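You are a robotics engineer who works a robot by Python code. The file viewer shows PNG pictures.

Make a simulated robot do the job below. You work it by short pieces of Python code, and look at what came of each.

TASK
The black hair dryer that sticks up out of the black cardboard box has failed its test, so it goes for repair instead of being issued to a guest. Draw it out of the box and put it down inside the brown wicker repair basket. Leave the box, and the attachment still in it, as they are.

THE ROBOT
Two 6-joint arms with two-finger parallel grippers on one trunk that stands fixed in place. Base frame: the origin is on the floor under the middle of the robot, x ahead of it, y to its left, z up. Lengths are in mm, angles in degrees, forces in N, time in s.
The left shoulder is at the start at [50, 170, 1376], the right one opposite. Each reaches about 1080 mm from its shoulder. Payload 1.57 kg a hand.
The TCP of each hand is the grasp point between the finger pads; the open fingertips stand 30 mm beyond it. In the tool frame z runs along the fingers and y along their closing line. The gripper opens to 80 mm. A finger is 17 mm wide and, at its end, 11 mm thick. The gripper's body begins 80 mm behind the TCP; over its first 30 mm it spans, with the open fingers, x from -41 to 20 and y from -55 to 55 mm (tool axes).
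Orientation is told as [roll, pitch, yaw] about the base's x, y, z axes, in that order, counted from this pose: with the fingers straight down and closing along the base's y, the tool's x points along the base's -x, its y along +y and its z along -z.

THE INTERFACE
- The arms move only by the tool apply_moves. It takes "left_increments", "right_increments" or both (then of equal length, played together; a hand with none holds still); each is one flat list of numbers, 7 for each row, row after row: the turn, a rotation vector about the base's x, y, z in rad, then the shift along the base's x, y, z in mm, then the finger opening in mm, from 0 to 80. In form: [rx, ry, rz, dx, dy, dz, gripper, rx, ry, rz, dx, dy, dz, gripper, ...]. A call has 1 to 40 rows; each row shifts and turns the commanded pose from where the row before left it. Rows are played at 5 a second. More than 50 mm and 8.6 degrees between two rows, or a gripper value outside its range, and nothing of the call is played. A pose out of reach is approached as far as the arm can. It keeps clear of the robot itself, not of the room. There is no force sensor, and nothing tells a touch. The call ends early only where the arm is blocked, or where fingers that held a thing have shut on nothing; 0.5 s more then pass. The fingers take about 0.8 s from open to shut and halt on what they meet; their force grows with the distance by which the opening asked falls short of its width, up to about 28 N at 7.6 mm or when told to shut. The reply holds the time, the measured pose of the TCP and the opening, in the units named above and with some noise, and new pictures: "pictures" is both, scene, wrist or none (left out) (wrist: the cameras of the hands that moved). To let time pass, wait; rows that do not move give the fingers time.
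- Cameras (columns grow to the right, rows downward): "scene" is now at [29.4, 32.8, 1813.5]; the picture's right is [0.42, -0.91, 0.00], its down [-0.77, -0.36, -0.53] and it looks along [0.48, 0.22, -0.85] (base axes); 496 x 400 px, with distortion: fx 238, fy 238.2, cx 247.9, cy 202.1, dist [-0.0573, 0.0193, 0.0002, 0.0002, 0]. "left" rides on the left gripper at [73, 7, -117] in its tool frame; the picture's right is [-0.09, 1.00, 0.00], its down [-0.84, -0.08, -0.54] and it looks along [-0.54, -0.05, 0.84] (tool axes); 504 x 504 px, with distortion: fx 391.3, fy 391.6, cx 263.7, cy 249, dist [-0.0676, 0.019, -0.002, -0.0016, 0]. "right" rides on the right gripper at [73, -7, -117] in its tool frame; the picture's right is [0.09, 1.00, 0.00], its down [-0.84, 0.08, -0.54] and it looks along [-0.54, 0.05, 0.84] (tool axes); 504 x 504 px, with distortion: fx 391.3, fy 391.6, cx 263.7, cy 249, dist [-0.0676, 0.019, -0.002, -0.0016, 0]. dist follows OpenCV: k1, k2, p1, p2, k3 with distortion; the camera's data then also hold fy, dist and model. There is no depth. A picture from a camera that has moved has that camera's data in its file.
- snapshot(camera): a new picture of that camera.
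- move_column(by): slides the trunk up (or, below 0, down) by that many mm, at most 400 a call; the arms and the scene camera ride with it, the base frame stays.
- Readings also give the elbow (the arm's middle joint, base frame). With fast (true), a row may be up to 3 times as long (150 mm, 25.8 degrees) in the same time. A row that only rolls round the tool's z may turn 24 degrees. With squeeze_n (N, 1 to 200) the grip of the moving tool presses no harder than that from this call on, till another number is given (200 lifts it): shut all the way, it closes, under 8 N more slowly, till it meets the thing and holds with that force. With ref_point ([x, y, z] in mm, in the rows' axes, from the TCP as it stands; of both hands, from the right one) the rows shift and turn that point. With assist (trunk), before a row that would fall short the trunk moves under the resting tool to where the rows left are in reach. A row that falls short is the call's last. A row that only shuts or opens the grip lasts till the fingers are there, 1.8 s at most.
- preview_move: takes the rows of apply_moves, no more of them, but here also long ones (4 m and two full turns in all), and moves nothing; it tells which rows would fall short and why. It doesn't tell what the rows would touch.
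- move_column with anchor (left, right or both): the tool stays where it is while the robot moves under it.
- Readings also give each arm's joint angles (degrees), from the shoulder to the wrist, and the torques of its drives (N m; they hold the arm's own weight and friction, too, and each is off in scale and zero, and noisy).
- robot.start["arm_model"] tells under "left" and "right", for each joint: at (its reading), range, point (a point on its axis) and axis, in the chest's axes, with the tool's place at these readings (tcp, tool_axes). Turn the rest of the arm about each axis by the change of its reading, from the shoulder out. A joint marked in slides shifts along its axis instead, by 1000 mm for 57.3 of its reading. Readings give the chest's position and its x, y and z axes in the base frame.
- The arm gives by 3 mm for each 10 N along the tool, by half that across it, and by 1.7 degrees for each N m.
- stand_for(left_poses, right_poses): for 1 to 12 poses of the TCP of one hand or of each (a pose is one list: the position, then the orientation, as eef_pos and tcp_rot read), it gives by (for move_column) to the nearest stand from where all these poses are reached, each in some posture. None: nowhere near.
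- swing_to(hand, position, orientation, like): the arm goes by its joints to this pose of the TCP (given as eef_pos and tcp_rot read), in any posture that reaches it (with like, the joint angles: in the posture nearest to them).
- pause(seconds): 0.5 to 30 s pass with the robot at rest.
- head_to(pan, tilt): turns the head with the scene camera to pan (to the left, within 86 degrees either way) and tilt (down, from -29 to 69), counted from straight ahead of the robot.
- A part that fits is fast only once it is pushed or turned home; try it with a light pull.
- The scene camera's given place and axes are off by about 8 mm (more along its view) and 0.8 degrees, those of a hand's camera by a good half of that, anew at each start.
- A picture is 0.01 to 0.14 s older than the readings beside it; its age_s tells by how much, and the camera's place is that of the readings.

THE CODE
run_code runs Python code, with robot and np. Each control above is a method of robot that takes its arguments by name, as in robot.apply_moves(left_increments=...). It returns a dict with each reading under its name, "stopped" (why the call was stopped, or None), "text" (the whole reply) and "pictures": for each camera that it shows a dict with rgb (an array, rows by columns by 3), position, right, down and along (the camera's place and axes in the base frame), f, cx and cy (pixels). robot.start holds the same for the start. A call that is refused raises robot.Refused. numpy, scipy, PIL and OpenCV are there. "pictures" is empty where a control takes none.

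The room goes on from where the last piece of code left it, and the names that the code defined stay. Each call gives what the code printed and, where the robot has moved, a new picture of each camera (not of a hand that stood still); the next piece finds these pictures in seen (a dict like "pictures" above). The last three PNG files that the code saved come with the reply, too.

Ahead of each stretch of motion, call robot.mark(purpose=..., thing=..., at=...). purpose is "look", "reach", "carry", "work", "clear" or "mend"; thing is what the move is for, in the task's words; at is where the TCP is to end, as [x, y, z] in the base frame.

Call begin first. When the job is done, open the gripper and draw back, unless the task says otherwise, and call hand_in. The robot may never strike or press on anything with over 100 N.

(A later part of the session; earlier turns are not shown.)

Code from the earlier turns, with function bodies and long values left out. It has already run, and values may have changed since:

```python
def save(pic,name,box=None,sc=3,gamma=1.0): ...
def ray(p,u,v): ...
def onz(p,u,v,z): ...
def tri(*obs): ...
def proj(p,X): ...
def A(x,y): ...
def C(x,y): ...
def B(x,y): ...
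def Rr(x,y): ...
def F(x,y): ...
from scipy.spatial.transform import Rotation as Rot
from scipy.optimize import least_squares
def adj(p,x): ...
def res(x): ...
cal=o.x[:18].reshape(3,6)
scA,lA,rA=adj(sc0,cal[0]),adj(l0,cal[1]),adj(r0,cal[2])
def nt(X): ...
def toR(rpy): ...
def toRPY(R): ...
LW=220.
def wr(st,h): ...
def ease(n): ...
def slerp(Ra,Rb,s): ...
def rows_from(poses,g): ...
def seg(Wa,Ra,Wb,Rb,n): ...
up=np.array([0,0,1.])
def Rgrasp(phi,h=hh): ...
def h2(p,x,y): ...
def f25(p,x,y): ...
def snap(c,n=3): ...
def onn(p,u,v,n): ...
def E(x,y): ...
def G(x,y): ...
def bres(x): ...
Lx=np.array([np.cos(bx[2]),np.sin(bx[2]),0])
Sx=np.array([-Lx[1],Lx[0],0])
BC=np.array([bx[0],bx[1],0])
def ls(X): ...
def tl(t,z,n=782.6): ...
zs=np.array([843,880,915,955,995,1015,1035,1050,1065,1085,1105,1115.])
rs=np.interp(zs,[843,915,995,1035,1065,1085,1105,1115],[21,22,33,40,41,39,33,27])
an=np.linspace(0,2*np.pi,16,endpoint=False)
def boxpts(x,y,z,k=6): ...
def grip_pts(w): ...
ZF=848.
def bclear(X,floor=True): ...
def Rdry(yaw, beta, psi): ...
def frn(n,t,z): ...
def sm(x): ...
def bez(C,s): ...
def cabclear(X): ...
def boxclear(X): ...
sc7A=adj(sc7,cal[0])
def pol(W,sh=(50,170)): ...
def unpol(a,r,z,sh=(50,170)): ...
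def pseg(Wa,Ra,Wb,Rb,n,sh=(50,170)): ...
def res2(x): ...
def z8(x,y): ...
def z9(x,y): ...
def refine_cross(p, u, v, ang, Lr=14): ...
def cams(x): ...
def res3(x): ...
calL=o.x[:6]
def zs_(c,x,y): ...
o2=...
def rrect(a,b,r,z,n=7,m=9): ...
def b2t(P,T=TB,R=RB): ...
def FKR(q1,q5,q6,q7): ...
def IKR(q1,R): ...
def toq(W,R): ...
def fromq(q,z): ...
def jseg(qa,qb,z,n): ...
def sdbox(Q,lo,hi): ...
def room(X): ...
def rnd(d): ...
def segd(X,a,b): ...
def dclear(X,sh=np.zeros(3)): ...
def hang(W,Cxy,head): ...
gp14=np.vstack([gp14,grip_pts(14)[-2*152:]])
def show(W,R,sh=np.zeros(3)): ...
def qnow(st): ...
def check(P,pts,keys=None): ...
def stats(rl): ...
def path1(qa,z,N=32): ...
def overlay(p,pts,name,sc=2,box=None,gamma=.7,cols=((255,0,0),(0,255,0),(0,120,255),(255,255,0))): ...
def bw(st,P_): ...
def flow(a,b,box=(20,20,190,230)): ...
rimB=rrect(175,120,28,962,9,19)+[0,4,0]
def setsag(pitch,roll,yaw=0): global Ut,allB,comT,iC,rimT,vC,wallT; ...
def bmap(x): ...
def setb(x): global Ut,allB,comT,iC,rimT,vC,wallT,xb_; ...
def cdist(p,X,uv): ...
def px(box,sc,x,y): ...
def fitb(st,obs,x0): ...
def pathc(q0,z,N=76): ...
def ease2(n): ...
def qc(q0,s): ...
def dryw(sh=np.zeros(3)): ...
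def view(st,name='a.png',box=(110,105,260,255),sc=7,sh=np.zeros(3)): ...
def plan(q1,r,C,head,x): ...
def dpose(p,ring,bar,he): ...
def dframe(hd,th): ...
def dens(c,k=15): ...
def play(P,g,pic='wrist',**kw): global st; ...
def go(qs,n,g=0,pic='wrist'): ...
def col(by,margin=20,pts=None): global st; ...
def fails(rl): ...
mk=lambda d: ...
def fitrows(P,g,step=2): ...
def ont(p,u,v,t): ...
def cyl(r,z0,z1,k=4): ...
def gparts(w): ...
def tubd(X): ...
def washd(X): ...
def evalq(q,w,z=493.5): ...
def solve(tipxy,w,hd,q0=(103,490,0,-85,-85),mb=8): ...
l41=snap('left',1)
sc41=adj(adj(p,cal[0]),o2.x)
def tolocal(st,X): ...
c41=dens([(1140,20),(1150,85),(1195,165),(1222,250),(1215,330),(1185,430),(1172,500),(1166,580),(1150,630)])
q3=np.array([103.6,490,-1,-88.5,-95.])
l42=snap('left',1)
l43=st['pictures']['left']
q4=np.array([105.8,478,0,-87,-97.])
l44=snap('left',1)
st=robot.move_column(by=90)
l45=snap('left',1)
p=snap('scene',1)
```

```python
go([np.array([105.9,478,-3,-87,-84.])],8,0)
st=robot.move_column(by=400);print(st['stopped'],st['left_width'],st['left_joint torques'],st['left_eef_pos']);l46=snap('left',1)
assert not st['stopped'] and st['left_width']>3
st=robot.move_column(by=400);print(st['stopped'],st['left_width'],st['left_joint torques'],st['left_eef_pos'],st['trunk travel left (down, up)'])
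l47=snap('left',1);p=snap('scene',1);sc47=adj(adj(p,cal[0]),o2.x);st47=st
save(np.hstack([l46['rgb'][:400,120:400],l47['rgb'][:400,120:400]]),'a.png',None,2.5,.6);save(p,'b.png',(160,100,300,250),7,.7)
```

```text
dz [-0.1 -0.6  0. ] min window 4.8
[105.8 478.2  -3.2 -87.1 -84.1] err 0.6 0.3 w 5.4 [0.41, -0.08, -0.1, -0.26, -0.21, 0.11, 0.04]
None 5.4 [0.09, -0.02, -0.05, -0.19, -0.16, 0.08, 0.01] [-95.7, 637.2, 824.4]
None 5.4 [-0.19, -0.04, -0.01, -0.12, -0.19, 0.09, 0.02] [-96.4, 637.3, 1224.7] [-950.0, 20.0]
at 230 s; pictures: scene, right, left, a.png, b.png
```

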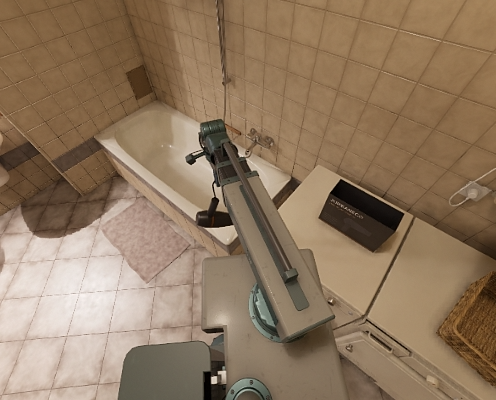

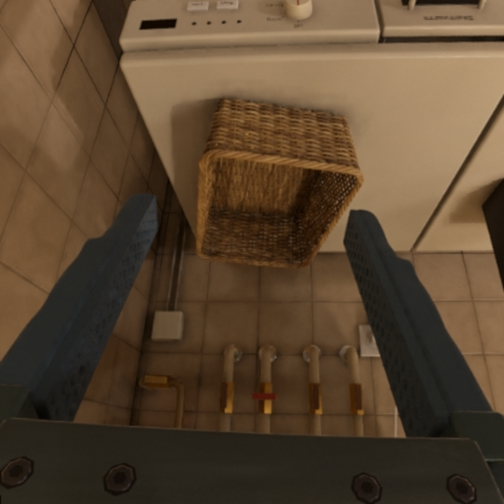

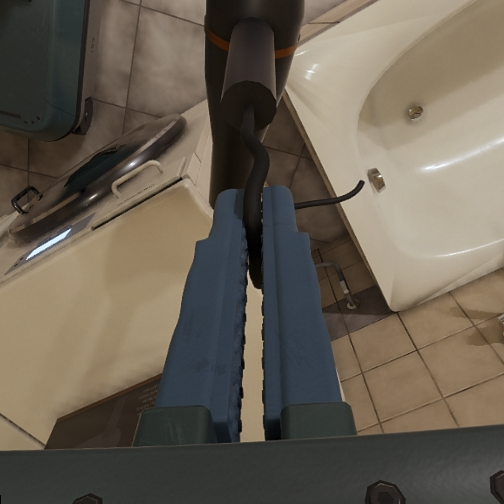

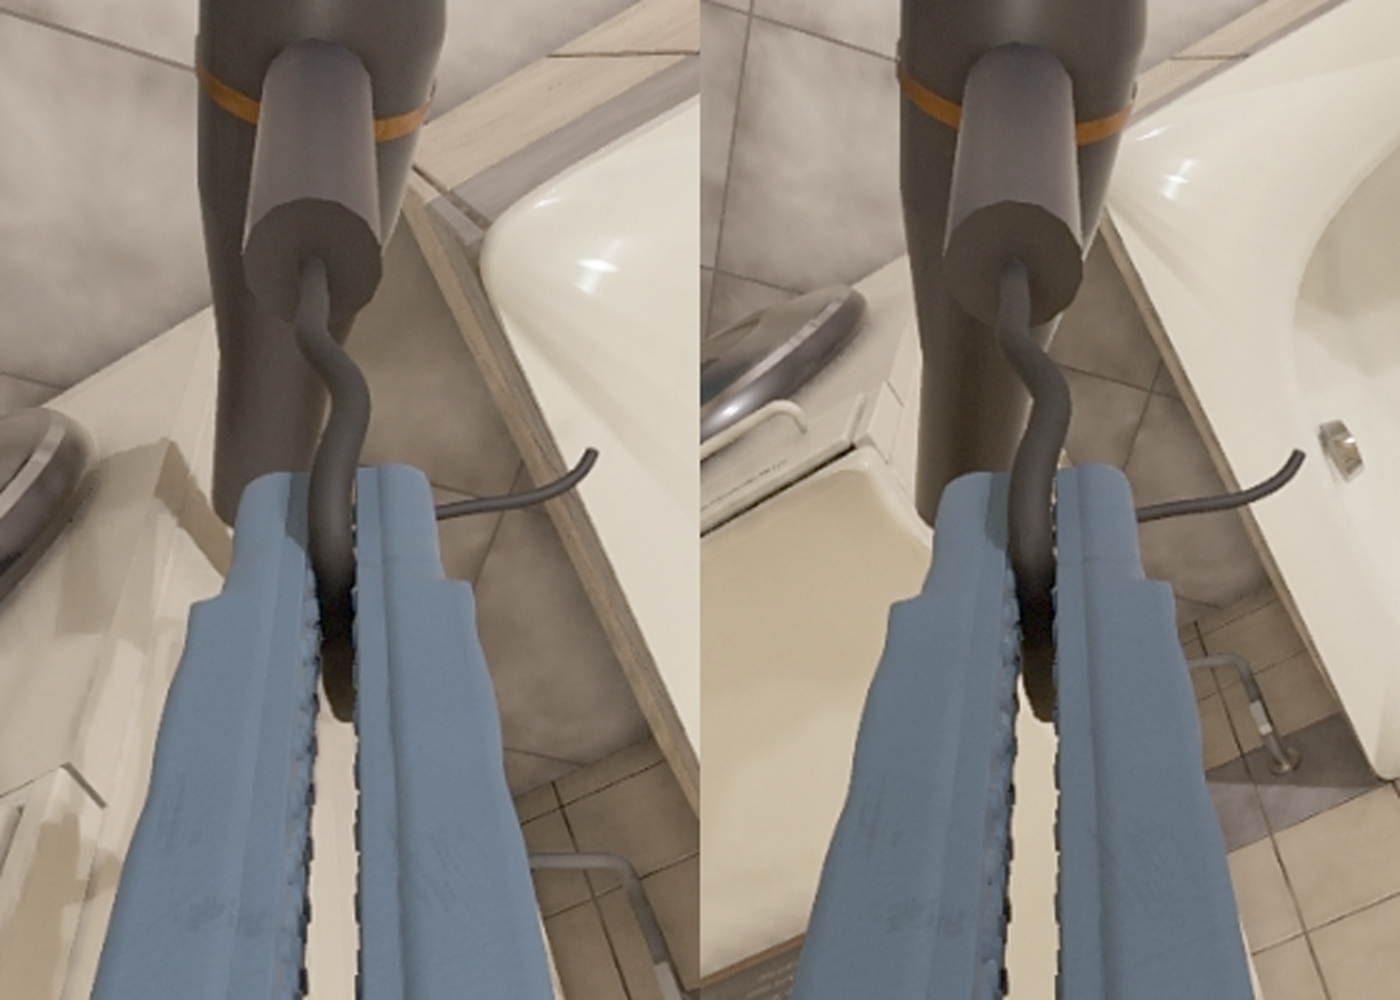

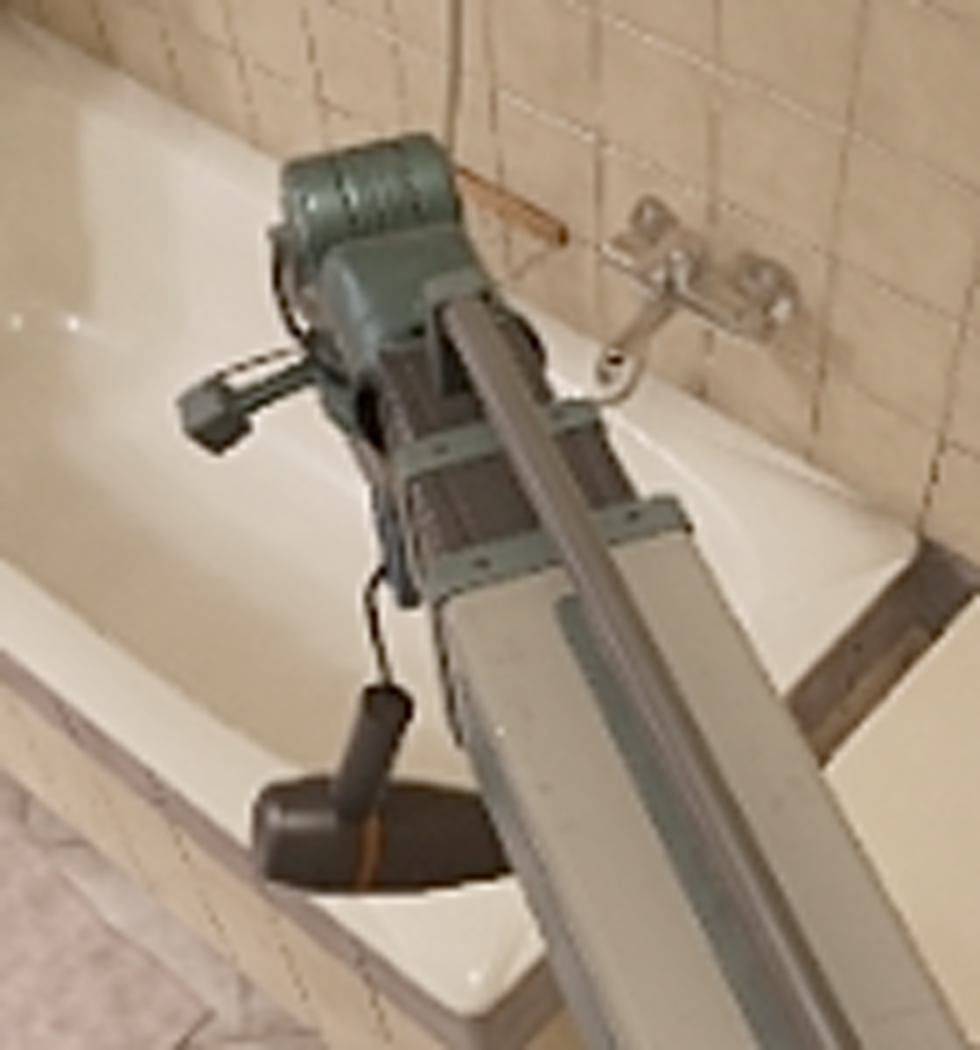

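```python
l47A=adj(l47,calL);T=np.array(st['left_eef_pos'])
Lp=lambda x,y:(l47A,*px((120,0),2.5,x-700,y));Sp=lambda x,y:(sc47,*px((160,100),7,x,y))
HEh,e=tri(Lp(1013,268),Sp(388,703));print('HE',HEh-T,e)
def hpose(x):
    y,p=np.radians(x[:2]);f=np.array([np.cos(y),np.sin(y),0]);b=np.cos(p)*f-np.sin(p)*up;h=np.sin(p)*f+np.cos(p)*up
    return HEh-141*h+3*b,b,h
def r(x):
    O,b,h=hpose(x);ax=np.array([O+b*s for s in np.linspace(-80,300,30)])
    return [*(proj(sc47,O+12*b)[0]-Sp(366,835)[1:]),cdist(sc47,ax,np.array(Sp(490,833)[1:])),cdist(sc47,ax,np.array(Sp(265,833)[1:])),cdist(l47A,ax[8:],np.array(Lp(980,400)[1:]))]
x=least_squares(r,[20,20]);print(x.x,x.fun);O,b,h=hpose(x.x);print('O',O-T,'nozzle',O+224*b-T,O+224*b,st['left_tcp_rot'])
```

```text
HE [ -20.6   -5.5 -121. ] [0.3, 0.3]
[ 7.7 18.9] [-0.2  0.   0.2 -0.7 -0.2]
O [ -63.1  -11.2 -255.4] nozzle [ 146.9   17.1 -328. ] [ 50.5 654.4 896.7] [3.2, 2.4, 21.4]
at 230 s; pictures: none, as the robot has not moved
```

```python
def Rt(hd,tilt): return toR([0,-tilt,hd])
dryD=np.array([[s,r*np.cos(a),r*np.sin(a)] for s,r in zip(1064-zs,rs) for a in an]+[[17*np.cos(a),hq,17*np.sin(a)] for hq in(60,100,141) for a in an])
def hung(T,hd,drop=0):
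    y,p=np.radians([hd,19]);f=np.array([np.cos(y),np.sin(y),0]);b=np.cos(p)*f-np.sin(p)*up;h=np.sin(p)*f+np.cos(p)*up
    return dryD@np.stack([b,h,np.cross(b,h)])+T-60*f-(256+drop)*up
qa,z=qnow(st);W0_,R0_=fromq(qa,z)
P=[];ck={}
for s in np.clip(ease2(40),0,1):
    a=qa[0]+(25-qa[0])*s;r_=qa[1]+(420-qa[1])*(1-(1-s)**2);hd=21.4+(-35-21.4)*(1-(1-s)**1.7);tl_=66*s
    R=slerp(np.eye(3),R0_@Rt(21.4,0).T,1-s)@Rt(hd,tl_);W=unpol(a,r_,z);P.append((W,R))
    for k,v in room(hung(W+LW*R[:,2],hd,15*s)).items(): ck[k]=min(ck.get(k,1e9),v)
print(rnd(ck),check(P,gp14),stats(rows_from(P,0)),bclear(hung(W+LW*R[:,2],hd,15)).min());assert min(ck.values())>25
play(P,0)
st=robot.head_to(pan=15,tilt=50)
l48=snap('left',1);p=snap('scene',1);sc48=adj(p,cal[0]);r48=adj(snap('right',1),cal[2]);st48=st
save(l48,'a.png',None,1.5,.6);save(p,'b.png',(170,80,340,250),6,.7);save(r48,'c.png',None,2,.7)
```

```text
{'tub': 387, 'mach': 33, 'box': 22, 'cab': 185, 'base': 411, 'floor': 876} {'tub': 692, 'mach': 353, 'box': 189, 'cab': 41, 'base': 413, 'floor': 1193} (np.float64(31.7), np.float64(3.4)) 43.848982329017566
Traceback (most recent call last):
  File "code78", line 13, in <module>
    print(rnd(ck),check(P,gp14),stats(rows_from(P,0)),bclear(hung(W+LW*R[:,2],hd,15)).min());assert min(ck.values())>25
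                                                                                                    ^^^^^^^^^^^^^^^^^^^
AssertionError
at 230 s; pictures: none, as the robot has not moved
```

```python
P=[];ck={}
for s in np.clip(ease2(40),0,1):
    a=qa[0]+(27-qa[0])*s;r_=qa[1]+(412-qa[1])*(1-(1-s)**3);hd=21.4+(-38-21.4)*(1-(1-s)**2.2);tl_=66*s**1.15
    R=slerp(np.eye(3),R0_@Rt(21.4,0).T,1-s)@Rt(hd,tl_);W=unpol(a,r_,z);P.append((W,R))
    for k,v in room(hung(W+LW*R[:,2],hd,15*s)).items(): ck[k]=min(ck.get(k,1e9),v)
print(rnd(ck),check(P,gp14),stats(rows_from(P,0)),bclear(hung(W+LW*R[:,2],hd,15)).min());assert min(ck.values())>25
play(P,0)
st=robot.head_to(pan=15,tilt=50)
l48=snap('left',1);p=snap('scene',1);sc48=adj(p,cal[0]);r48=adj(snap('right',1),cal[2]);st48=st
save(l48,'a.png',None,1.5,.6);save(p,'b.png',(170,80,340,250),6,.7);save(r48,'c.png',None,2,.7)
```

```text
{'tub': 387, 'mach': 32, 'box': 72, 'cab': 189, 'base': 411, 'floor': 875} {'tub': 692, 'mach': 352, 'box': 203, 'cab': 53, 'base': 413, 'floor': 1193} (np.float64(30.4), np.float64(3.6)) 51.09751091607434
dz [-0.2 -0.9 -1. ] min window 4.8
[ 26.8 413.   63.6 -67.1 -78.7] err 1.6 0.4 w 5.4 [-0.56, -0.04, 0.4, -0.27, 1.66, 0.42, -0.02]
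at 242 s; pictures: scene, left, a.png, b.png, c.png
```

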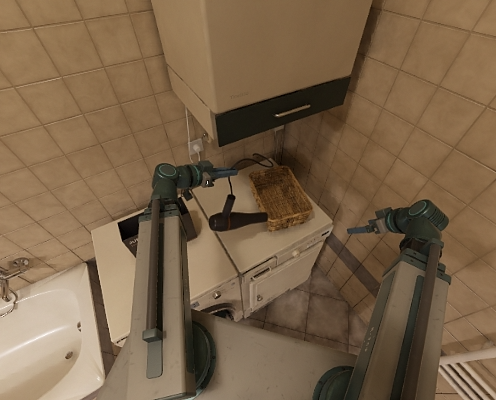

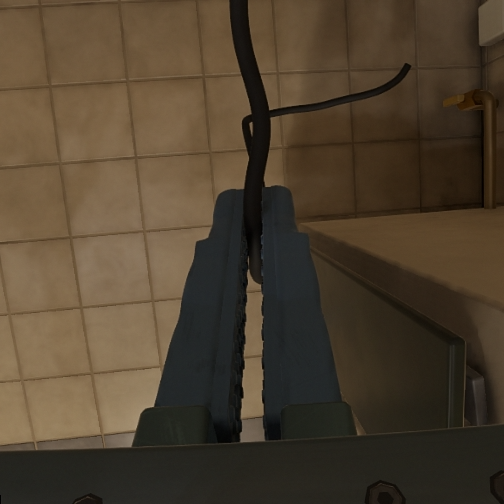

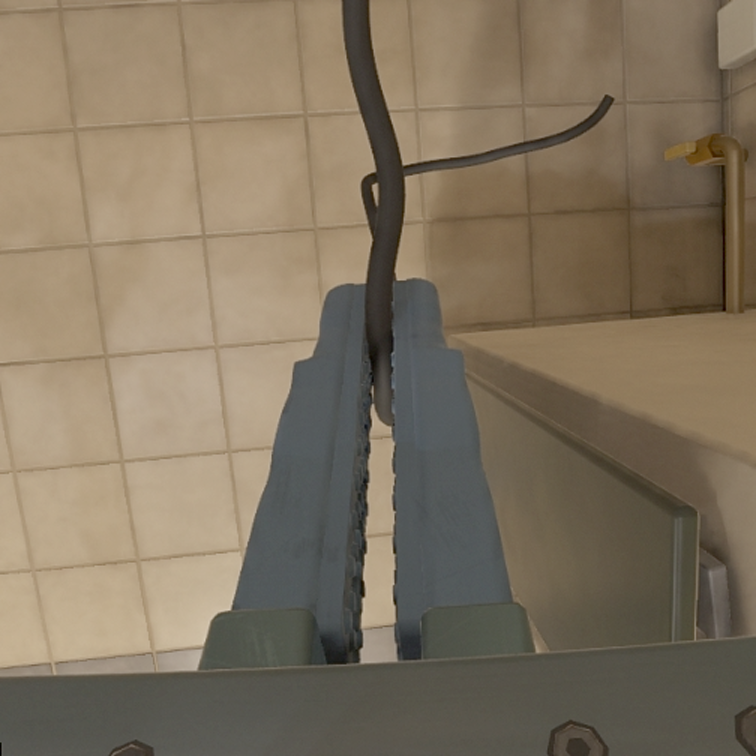

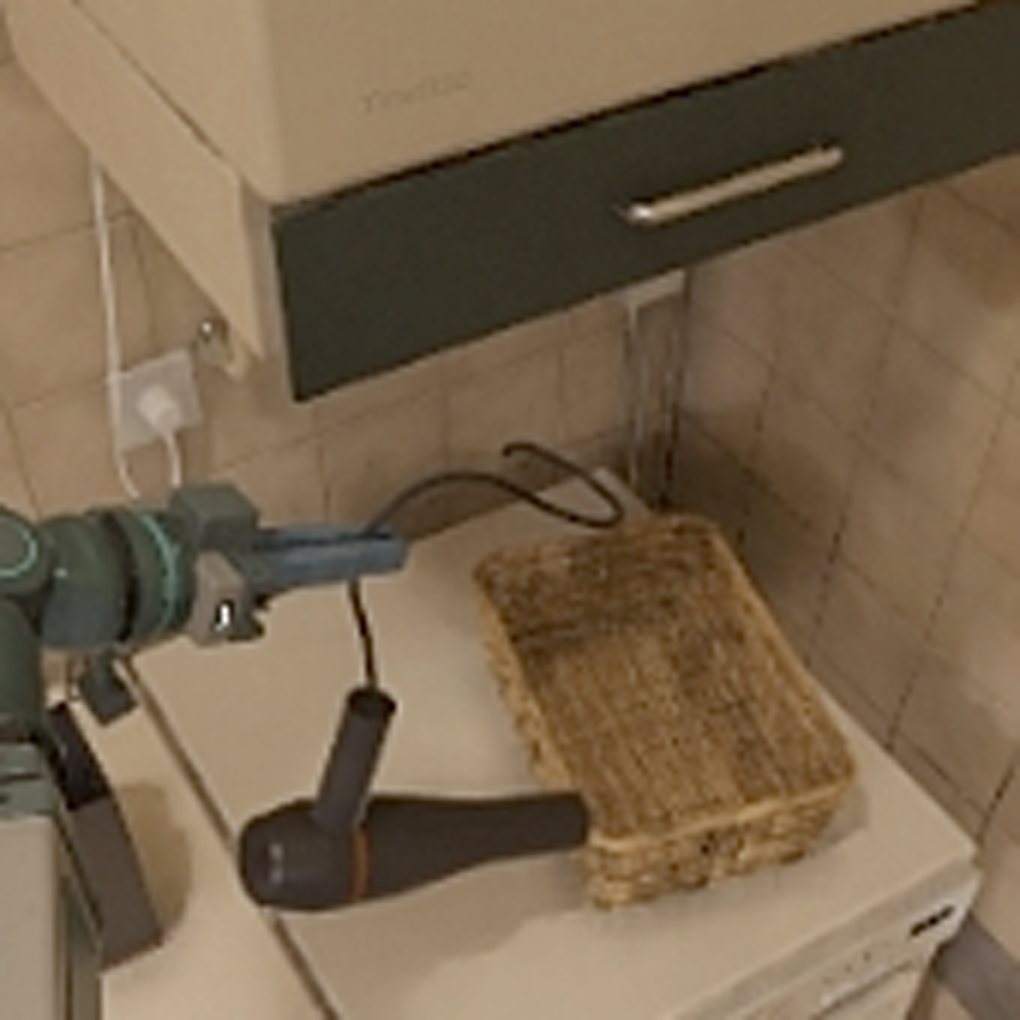

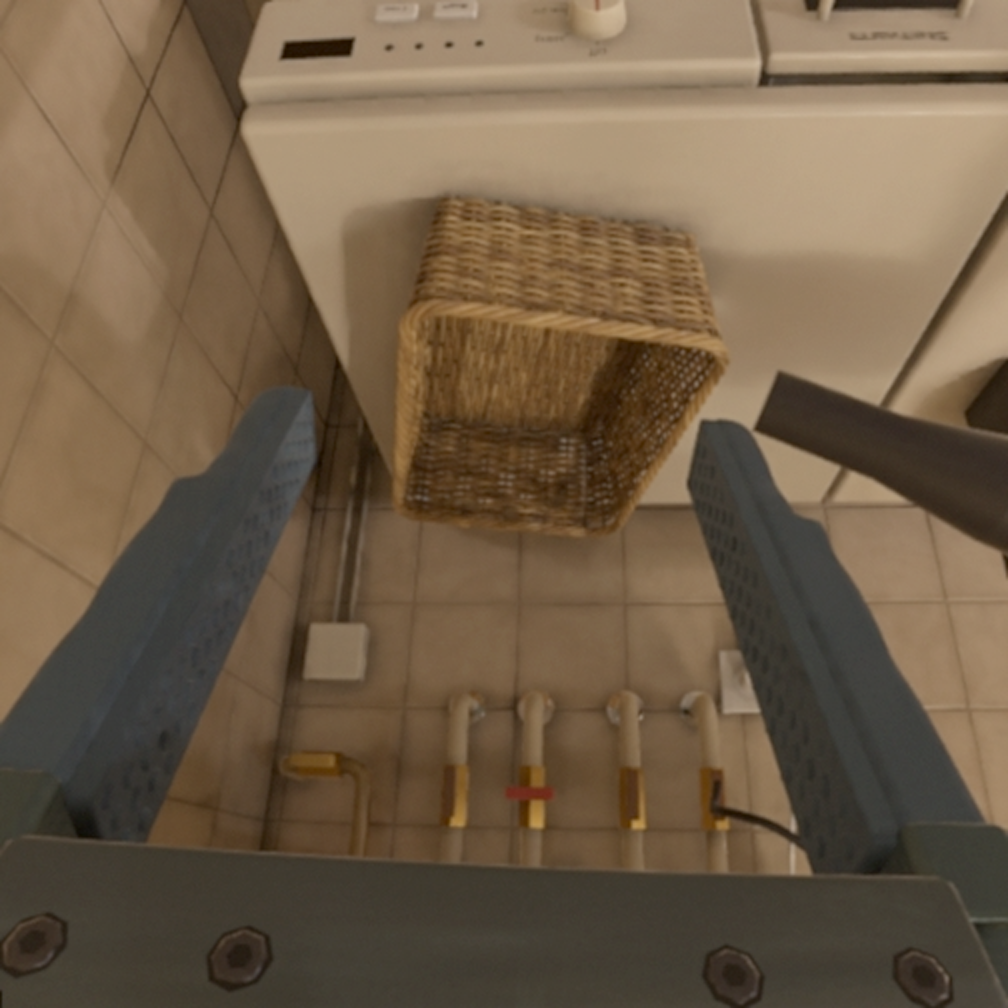

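```python
T=np.array(st['left_eef_pos']);Sp=lambda x,y:(sc48,*px((170,80),6,x,y));l48A=adj(l48,calL)
NZh,e=tri(Sp(585,820),h2(r48,768,400));print('nozzle',NZh,NZh-T,e,np.degrees(np.arctan2(*(NZh-T)[1::-1])),T,st['left_tcp_rot'])
print('tail tip',tri(Sp(505,455),h2(r48,718,783),(l48A,*px((0,0),1.5,610,97))))
print('U turn',tri(Sp(620,515),(l48A,*px((0,0),1.5,367,182))))
W,R=wr(st,'left')
def onp(p,u,v,P0,n):
    o_,d=ray(p,u,v);return o_+d*((P0-o_)@n)/(d@n)
print('tail',[onp(*Sp(*q),T,R[:,1])-T for q in[(400,500),(440,478),(490,480),(550,510)]])
print('HE, ring',[onp(*Sp(*q),T,R[:,1])-T for q in[(372,702),(357,852),(585,820)]])
for z_ in(960,962): print('rim',[ls(onz(*h2(r48,*q),z_))[:2] for q in[(570,322),(405,420),(680,430),(510,525)]])
```

```text
nozzle [ 675.2  102.4 1018.2] [  98.2 -131.  -335.4] [1.3, 1.3] -53.14410083409074 [ 577.   233.4 1353.6] [-0.6, -65.9, -37.1]
tail tip (array([ 810.6,  206.3, 1245. ]), [4.2, 3.1, 3.8])
U turn (array([ 727.5,  105.4, 1279.3]), [1.8, 1.8])
tail [array([ 27.2, -20.8,  21.4]), array([ 48.9, -37.6,  22.8]), array([ 77. , -59.4,   2.9]), array([114.3, -88.4, -45.5])]
HE, ring [array([   3.6,   -3.4, -127.4]), array([ -14.9,   10. , -269.7]), array([ 157.3, -123.6, -414.2])]
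rim [array([-162.9,    3.7]), array([  -3.4, -104.7]), array([-43.3, 130.7]), array([190.3,  20.3])]
rim [array([-165.2,    3.2]), array([  -6.7, -104.6]), array([-46.4, 129.5]), array([185.9,  19.7])]
at 242 s; pictures: none, as the robot has not moved
```

```python
print('cab handle',nt(tri(f25(scA,815,138),f25(sc7A,798,207))[0]))
qa,z=qnow(st);W0_,R0_=fromq(qa,z);T0=W0_+LW*R0_[:,2]
T1=BC-35*Lx+50*Sx+T0[2]*up
P=[];ck={};cb=[]
for s in np.clip(ease2(40),0,1):
    R=Rot.from_euler('z',84.5*s,degrees=True).as_matrix()@R0_;W1=T1-LW*(Rot.from_euler('z',84.5,degrees=True).as_matrix()@R0_)[:,2];a1,r1=pol(W1)
    W=unpol(qa[0]+(a1-qa[0])*(1-(1-s)**1.6),qa[1]+(r1-qa[1])*s**1.5,z);P.append((W,R));X=hung(W+LW*R[:,2]+10*R[:,2]*[1,1,0],-53+84.5*s,8)
    cb.append(bclear(X).min())
    for k,v in room(X).items(): ck[k]=min(ck.get(k,1e9),v)
cg=check(P,gp14);print(rnd(ck),cg,stats(rows_from(P,0)),min(cb),[nt(W+LW*R[:,2])[:2] for W,R in P[::8]]);assert min(ck.values())>25 and min(cg.values())>8 and min(cb)>15
play(P,0)
p=snap('scene',1);sc49=adj(p,cal[0]);r49=adj(snap('right',1),cal[2])
save(p,'b.png',(210,80,380,250),6,.7);save(r49,'c.png',None,2,.7)
```

```text
cab handle [ 638.5  464.1 1462.3]
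{'tub': 911, 'mach': 155, 'box': 123, 'cab': 172, 'base': 573, 'floor': 998} {'tub': 1030, 'mach': 459, 'box': 283, 'cab': -11, 'base': 498, 'floor': 1302} (np.float64(12.6), np.float64(3.0)) 30.79408934248982 [array([573., 243.]), array([595.2, 295. ]), array([635.3, 384. ]), array([657.2, 462. ]), array([662.5, 509.2]), array([671.9, 524.7])]
Traceback (most recent call last):
  File "code81", line 11, in <module>
    cg=check(P,gp14);print(rnd(ck),cg,stats(rows_from(P,0)),min(cb),[nt(W+LW*R[:,2])[:2] for W,R in P[::8]]);assert min(ck.values())>25 and min(cg.values())>8 and min(cb)>15
                                                                                                                    ^^^^^^^^^^^^^^^^^^^^^^^^^^^^^^^^^^^^^^^^^^^^^^^^^^^^^^^^^
AssertionError
at 242 s; pictures: none, as the robot has not moved
```

```python
P=[];ck={};cb=[];a0,a1=nt(T0),nt(T1)
for s in np.clip(ease2(40),0,1):
    R=Rot.from_euler('z',84.5*s,degrees=True).as_matrix()@R0_
    T=frn(a0[0]+(a1[0]-a0[0])*s**2.5,a0[1]+(a1[1]-a0[1])*(1-(1-s)**1.7),T0[2]);W=T-LW*R[:,2];P.append((W,R));X=hung(T+10*R[:,2]*[1,1,0],-53+84.5*s,8)
    cb.append(bclear(X).min())
    for k,v in room(X).items(): ck[k]=min(ck.get(k,1e9),v)
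cg=check(P,gp14);rmin=min(pol(W)[1] for W,R in P);print(rnd(ck),cg,stats(rows_from(P,0)),min(cb),rmin);assert min(ck.values())>25 and min(cg.values())>8 and min(cb)>15 and rmin>405
play(P,0)
p=snap('scene',1);sc49=adj(p,cal[0]);r49=adj(snap('right',1),cal[2])
save(p,'b.png',(210,80,380,250),6,.7);save(r49,'c.png',None,2,.7)
```

```text
{'tub': 911, 'mach': 155, 'box': 123, 'cab': 172, 'base': 573, 'floor': 998} {'tub': 1030, 'mach': 459, 'box': 283, 'cab': 18, 'base': 498, 'floor': 1302} (np.float64(12.4), np.float64(3.0)) 30.90059747571412 405.80710463597
Traceback (most recent call last):
  File "code82", line 9, in <module>
    play(P,0)
    ~~~~^^^^^
  File "code63", line 17, in play
    st=robot.apply_moves(left_increments=fitrows(P,g),pictures=pic,**kw)
                                         ~~~~~~~^^^^^
  File "code66", line 11, in fitrows
    assert seed is not None,(k,robot.preview_move(left_increments=mk(ext(c0)))['text'])
           ^^^^^^^^^^^^^^^^
AssertionError: (7, 'left hand would fall short: row 8 (row 8: joint 2, 3 at its end (1 is at the shoulder); short by 10.0 mm and 2.0 degrees; no clear posture reaches the last pose from here; with assist the robot looks for a place from which the rows are in reach)')
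at 243 s; pictures: scene
```

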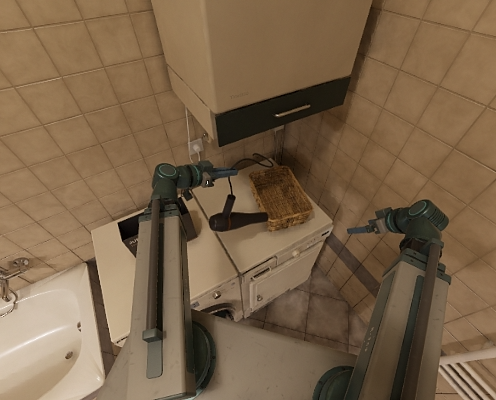

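```python
P=[];ck={};cb=[]
for s in np.clip(ease2(40),0,1):
    u=s**1.25;R=Rot.from_euler('z',84.5*u,degrees=True).as_matrix()@R0_
    T=frn(a0[0]+(a1[0]-a0[0])*s**2.5,a0[1]+(a1[1]-a0[1])*(1-(1-s)**1.7),T0[2]);W=T-LW*R[:,2];P.append((W,R));X=hung(T+10*R[:,2]*[1,1,0],-53+84.5*u,8)
    cb.append(bclear(X).min())
    for k,v in room(X).items(): ck[k]=min(ck.get(k,1e9),v)
cg=check(P,gp14);rmin=min(pol(W)[1] for W,R in P);print(rnd(ck),cg,stats(rows_from(P,0)),min(cb),rmin);assert min(ck.values())>25 and min(cg.values())>8 and min(cb)>15 and rmin>411
play(P,0)
p=snap('scene',1);sc49=adj(p,cal[0]);r49=adj(snap('right',1),cal[2])
save(p,'b.png',(210,80,380,250),6,.7);save(r49,'c.png',None,2,.7)
```

```text
{'tub': 911, 'mach': 155, 'box': 123, 'cab': 172, 'base': 573, 'floor': 998} {'tub': 1030, 'mach': 459, 'box': 283, 'cab': 18, 'base': 498, 'floor': 1302} (np.float64(12.4), np.float64(3.3)) 31.032267138007967 412.6901768231293
dz [ 0.4  0.5 -0.3] min window 7.0
[-18.  690.9 -63.5 -67.2  79.4] err 2.4 0.2 w 5.2 [-0.29, -0.03, -0.07, -0.2, -1.52, 0.24, -0.01]
at 252 s; pictures: scene, left, b.png, c.png
```

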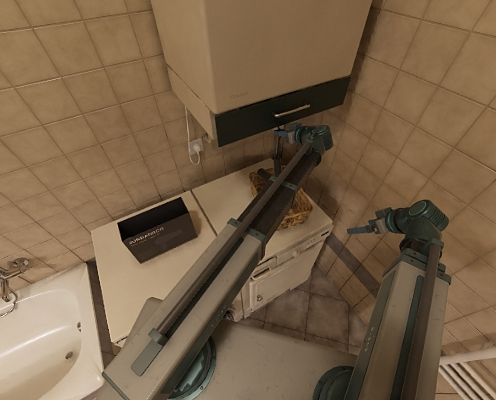

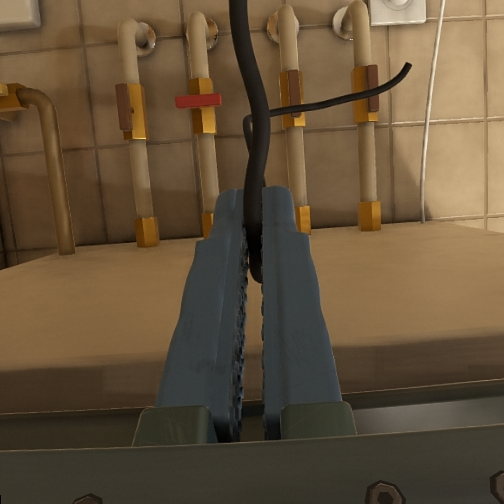

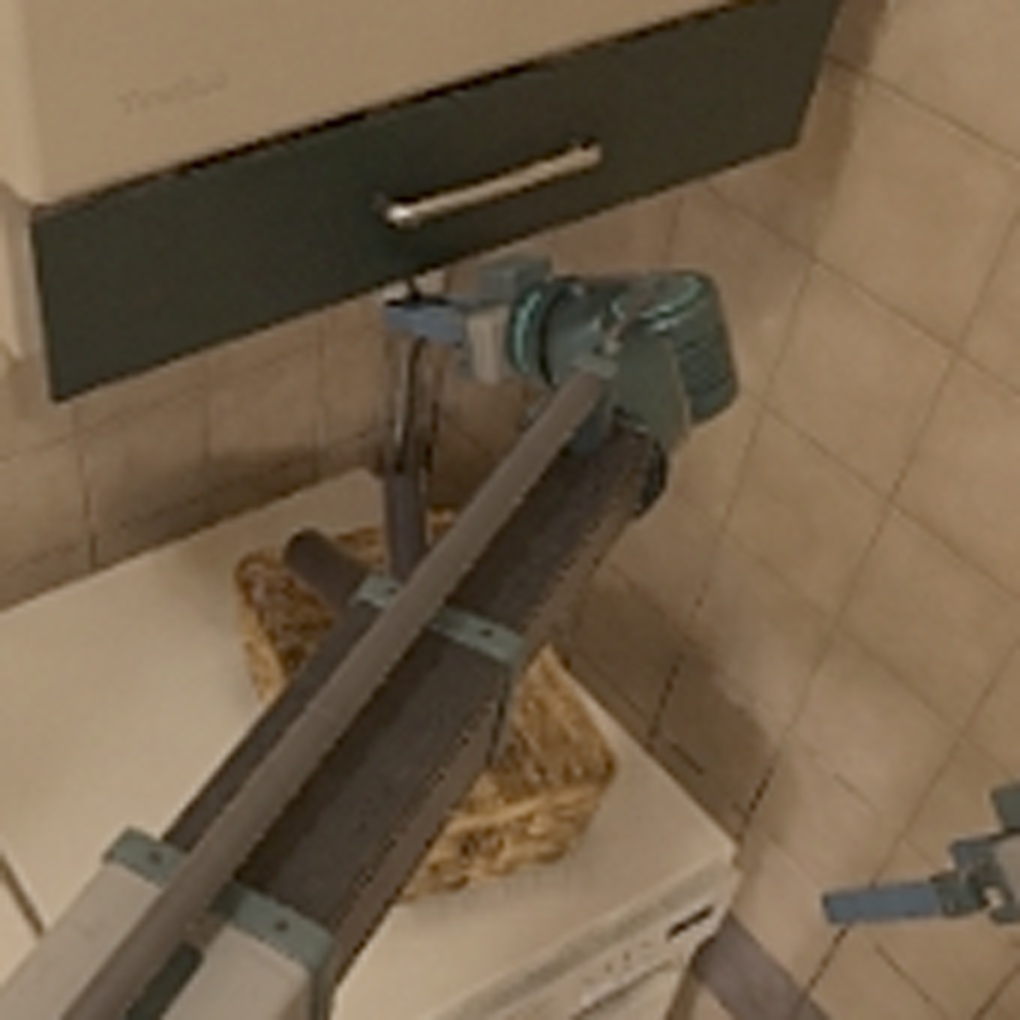

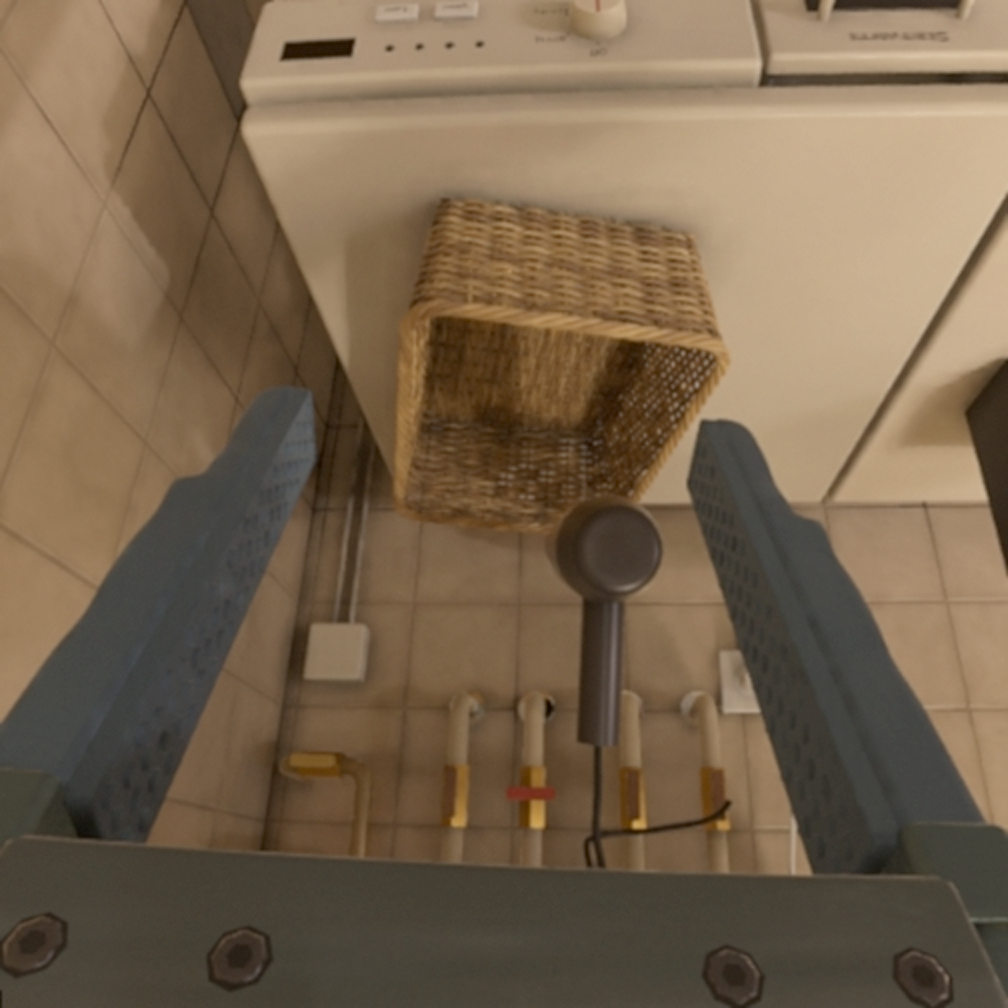

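```python
print(st['text'])
a=robot.snapshot(camera='scene'); b=robot.snapshot(camera='right'); c=robot.snapshot(camera='left')
print(a.keys())
```

```text
clock: 251.8
left_eef_pos: [844.2, 102.5, 1354.1]
left_tcp_rot: [-0.7, -65.7, 47.6]
left_width: 5.2
left_joint angles: [-17.9, 0.0, 8.3, 8.3, -63.6, -66.9, 79.4]
left_joint torques: [-0.29, -0.03, -0.07, -0.2, -1.52, 0.24, -0.01]
left_elbow: [608.9, -11.9, 1447.0]
right_eef_pos: [542.6, -235.6, 1254.9]
right_tcp_rot: [1.1, -30.8, 37.0]
right_width: 80.2
right_joint angles: [18.6, 0.0, 0.3, 1.2, 26.9, -74.1, -59.8]
right_joint torques: [0.01, 0.08, 0.15, -0.07, 0.44, 0.25, 0.0]
right_elbow: [361.6, -273.1, 1446.1]
left joints allow a turn about the tool's z of: [250.0, -90.0]
trunk travel left (down, up): [-950.0, 20.0]
chest position: [2.0, 0.2, 1444.1]
chest axes: [[1.0, 0.0, -0.0016], [0.0, 1.0, 0.0004], [0.0016, -0.0004, 1.0]]
head pan, tilt: [15.1, 49.9]
dict_keys(['stopped', 'text', 'taken', 'pictures'])
at 252 s; pictures: none, as the robot has not moved
```

```python
sc50=adj(snap('scene'),cal[0]); r50=adj(snap('right'),cal[2]); l50=adj(snap('left'),calL)
save(sc50,'a.png',None,2,.7); save(r50,'b.png',None,2,.7); save(l50,'c.png',None,2,.7)
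print(dryD.shape, dryD.min(0), dryD.max(0), ZF)
```

```text
(240, 3) [-51. -41. -41.] [221. 141.  41.] 848.0
at 252 s; pictures: a.png, b.png, c.png
```

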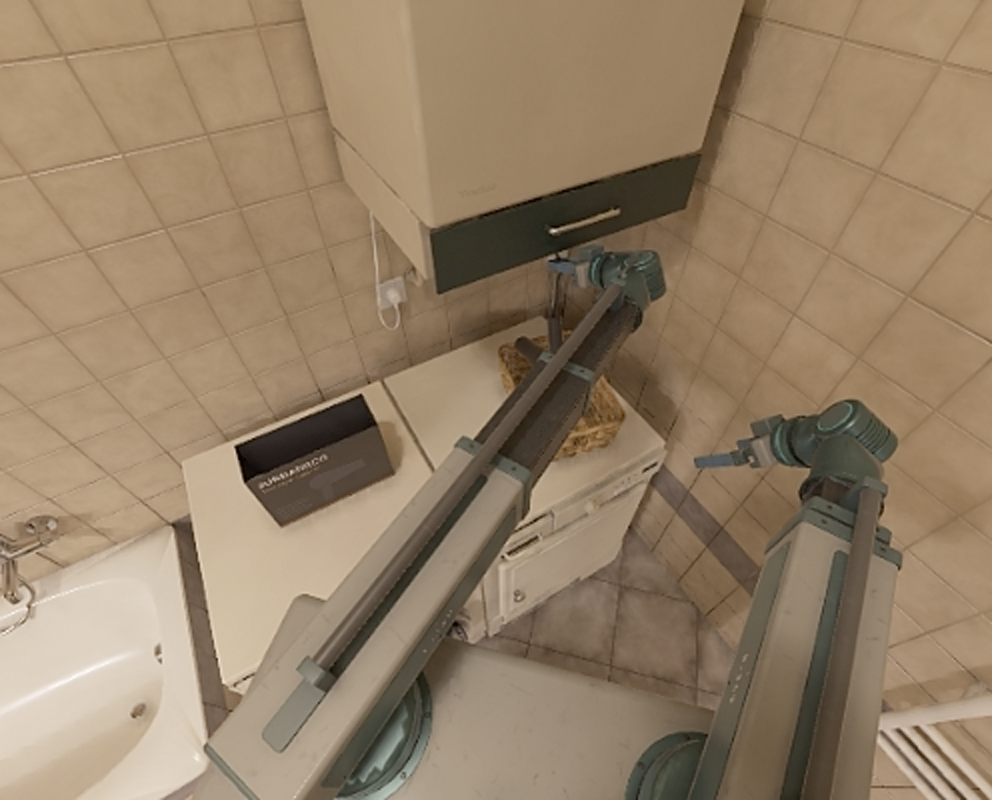

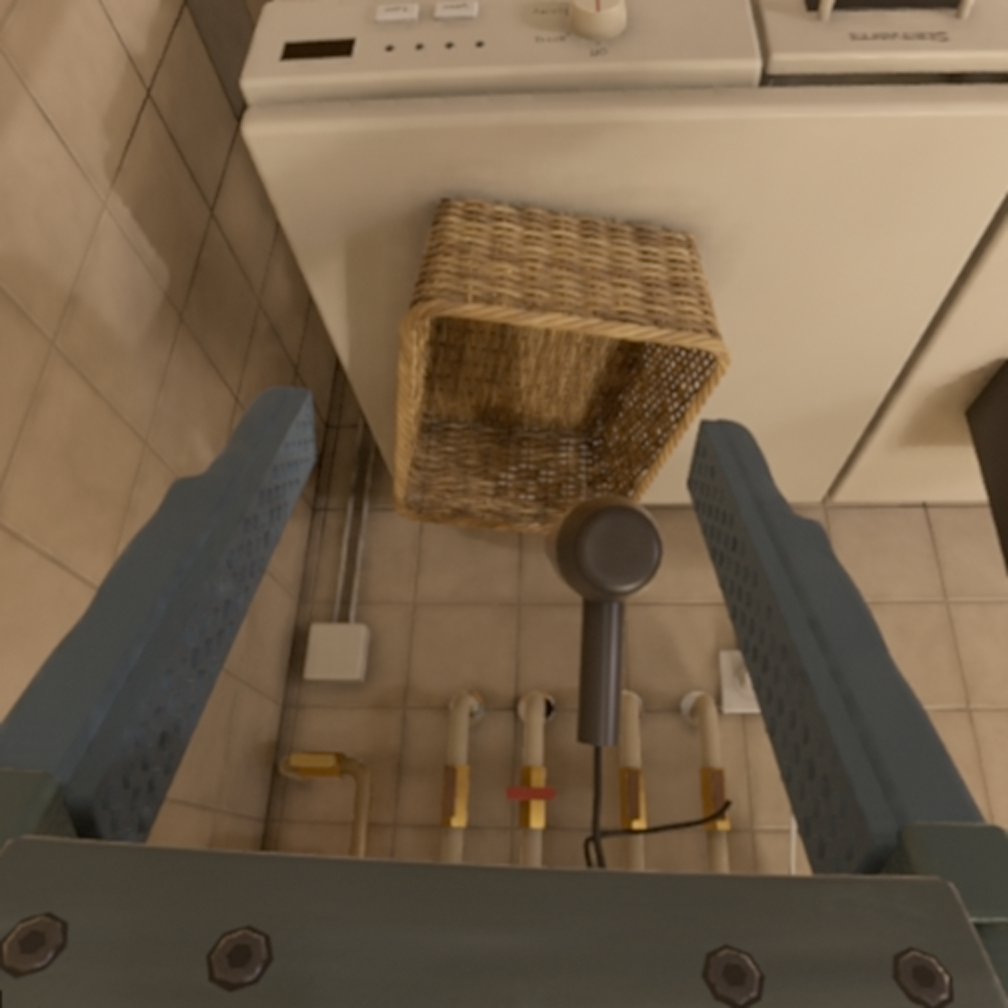

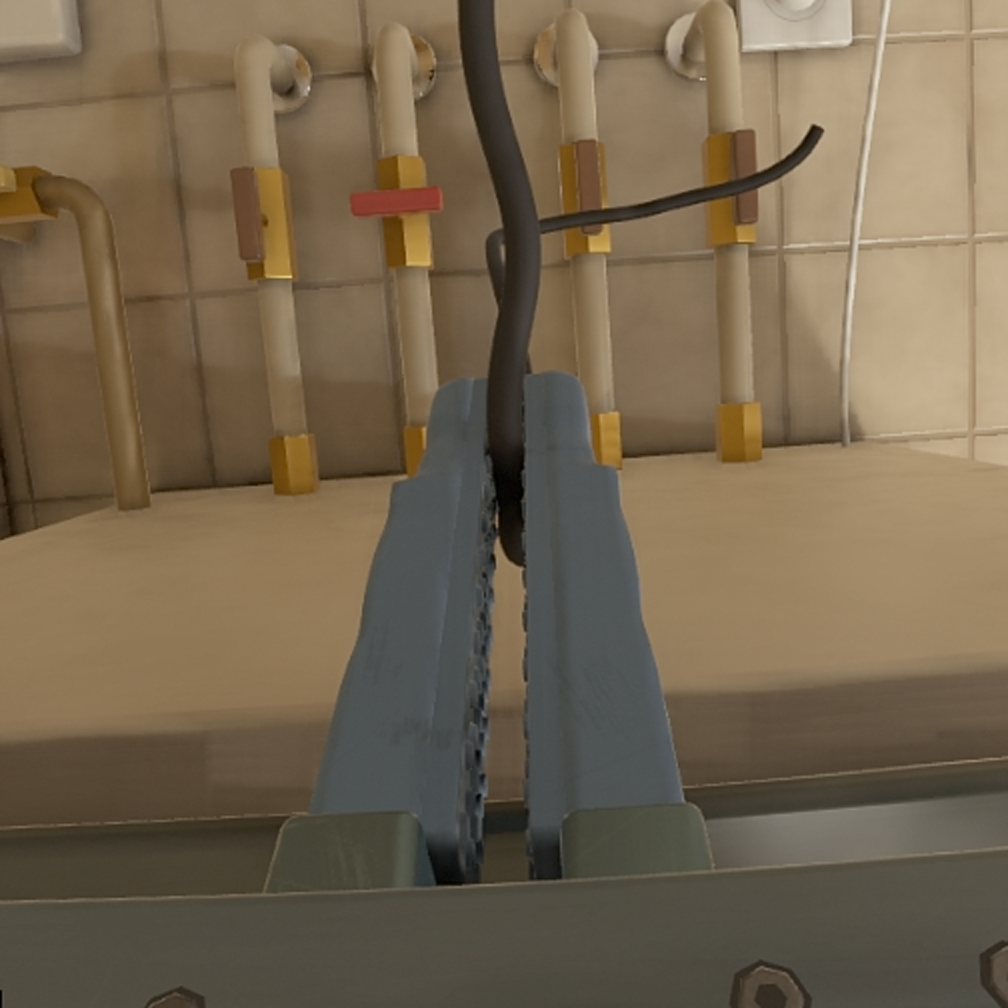

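```python
T=np.array(st['left_eef_pos'])
D=hung(T,31.5)
overlay(r50,[D,rimB],'a.png',3,(170,70,420,440)); overlay(sc50,[D,rimB],'b.png',7,(230,110,340,240))
print(ls(D).min(0),ls(D).max(0))
for dz in range(0,200,20): print(dz,bclear(D-dz*up,False).min().round(1),(D[:,2].min()-dz).round())
# handle end, dome
print(tri((r50,298,372),(sc50,277,158)), ls(tri((r50,298,372),(sc50,277,158))[0]))
save(sc50,'c.png',(230,110,340,240),7,.7)
```

```text
[-154.4    8.7 1006.3] [ 118.4   90.7 1237. ]
0 67.7 1006.0
20 55.3 986.0
40 45.4 966.0
60 40.8 946.0
80 37.6 926.0
100 26.8 906.0
120 14.6 886.0
140 11.2 866.0
160 8.7 846.0
180 6.2 826.0
(array([ 840.7,  104.3, 1227.9]), [1.1, 1.1]) [ -39.5   53.  1227.9]
at 252 s; pictures: a.png, b.png, c.png
```

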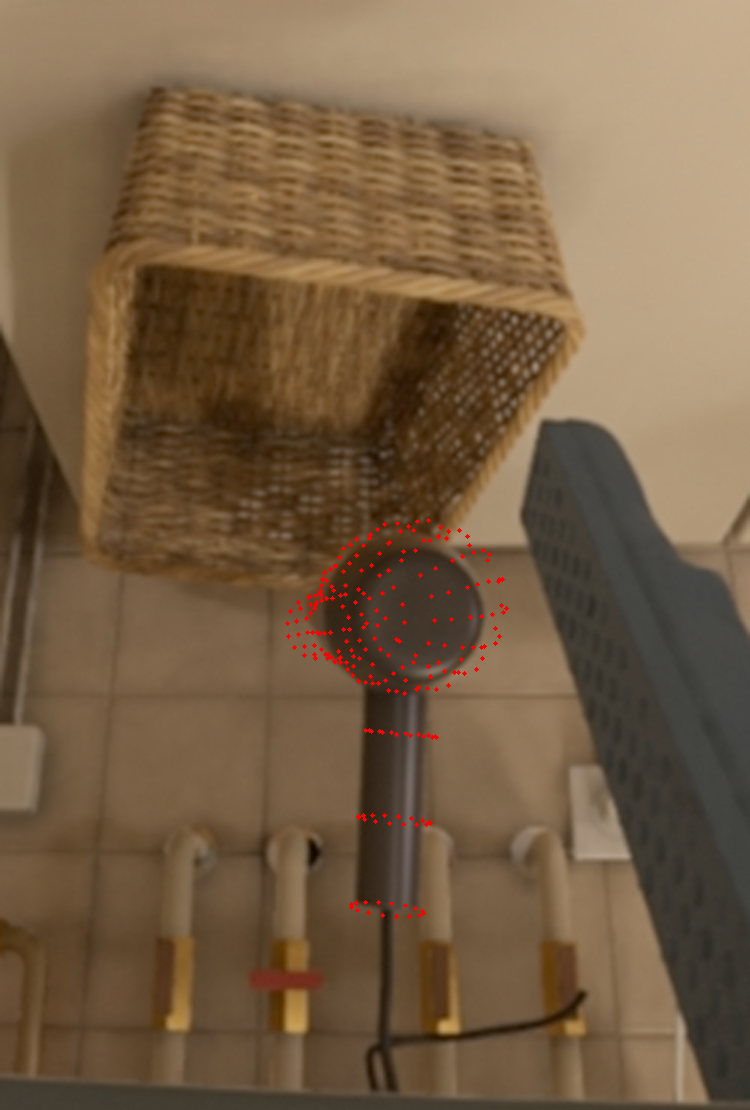

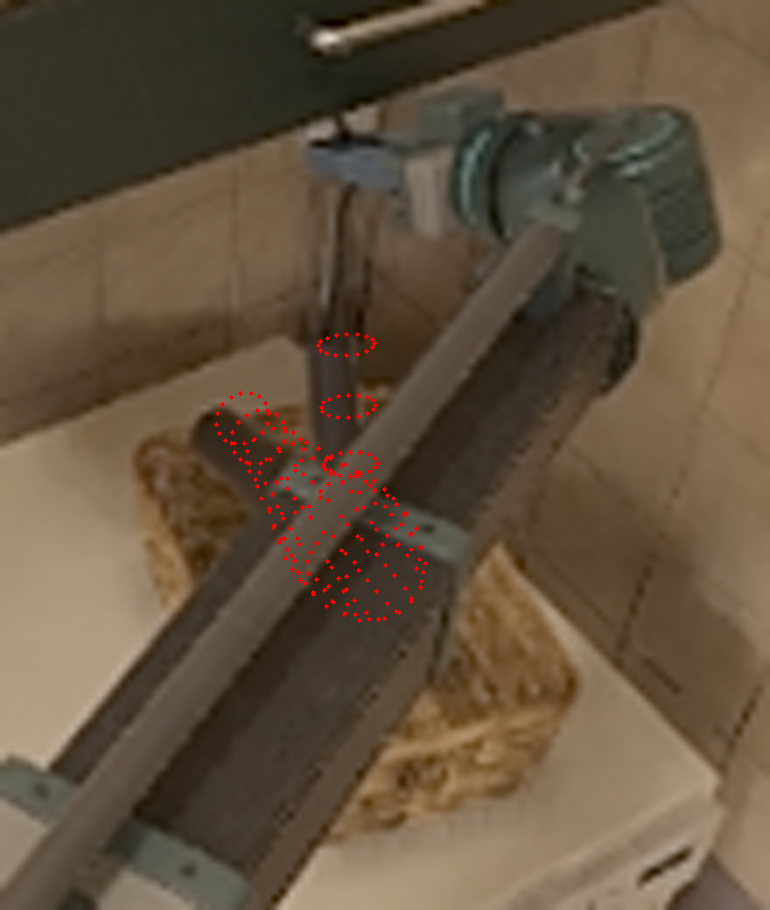

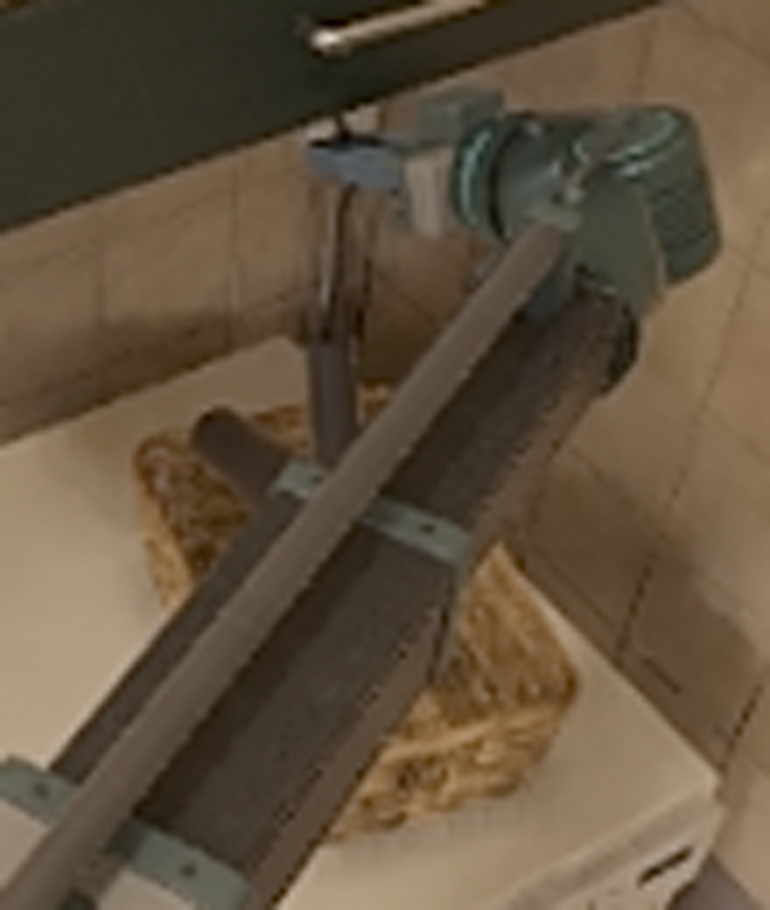

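```python
for z in (1005,1019,1035):
    N=onz(sc50,260,171,z); print(z,ls(N), proj(r50,N))
# dome rear centre in right cam
for L0 in (-150,-136,-120):
    o,d=ray(r50,170+422/3,70+612/3)
    s=(L0-ls(o)[0])/(d@Lx); print(L0,ls(o+s*d),'r',(484-325)/3/2/391.3*s*(d@r50['along']))
print(ls(T), ls(rimB).min(0), ls(rimB).max(0))
save(r50,'a.png',(250,220,380,440),5,.6)
# lead tail
print(ls(tri((r50,364,401.5),(l50,408.5,63.5))[0]),tri((r50,364,401.5),(l50,408.5,63.5)))
print(ls(tri((r50,294.5,421),(l50,247,119))[0]),tri((r50,294.5,421),(l50,247,119)))
```

```text
1005 [ 126.5   67.3 1005. ] [[282.7 272.3]]
1019 [ 112.5   72.5 1019. ] [[286.8 276.4]]
1035 [  96.5   78.5 1035. ] [[291.7 281.2]]
-150 [-150.    39.6 1123.9] r 33.74419244700296
-136 [-136.    44.  1117.8] r 34.812095793445174
-120 [-120.    49.1 1110.7] r 36.03255676080771
[ -37.4   49.7 1354.1] [-1010.    223.8   962. ] [-607.2  590.3  962. ]
[ 110.9  215.5 1249.1] (array([ 884. ,  321.4, 1249.1]), [2.8, 2.8])
[  87.4   78.9 1289.1] (array([ 935.3,  192.7, 1289.1]), [1.7, 1.7])
at 252 s; pictures: a.png
```

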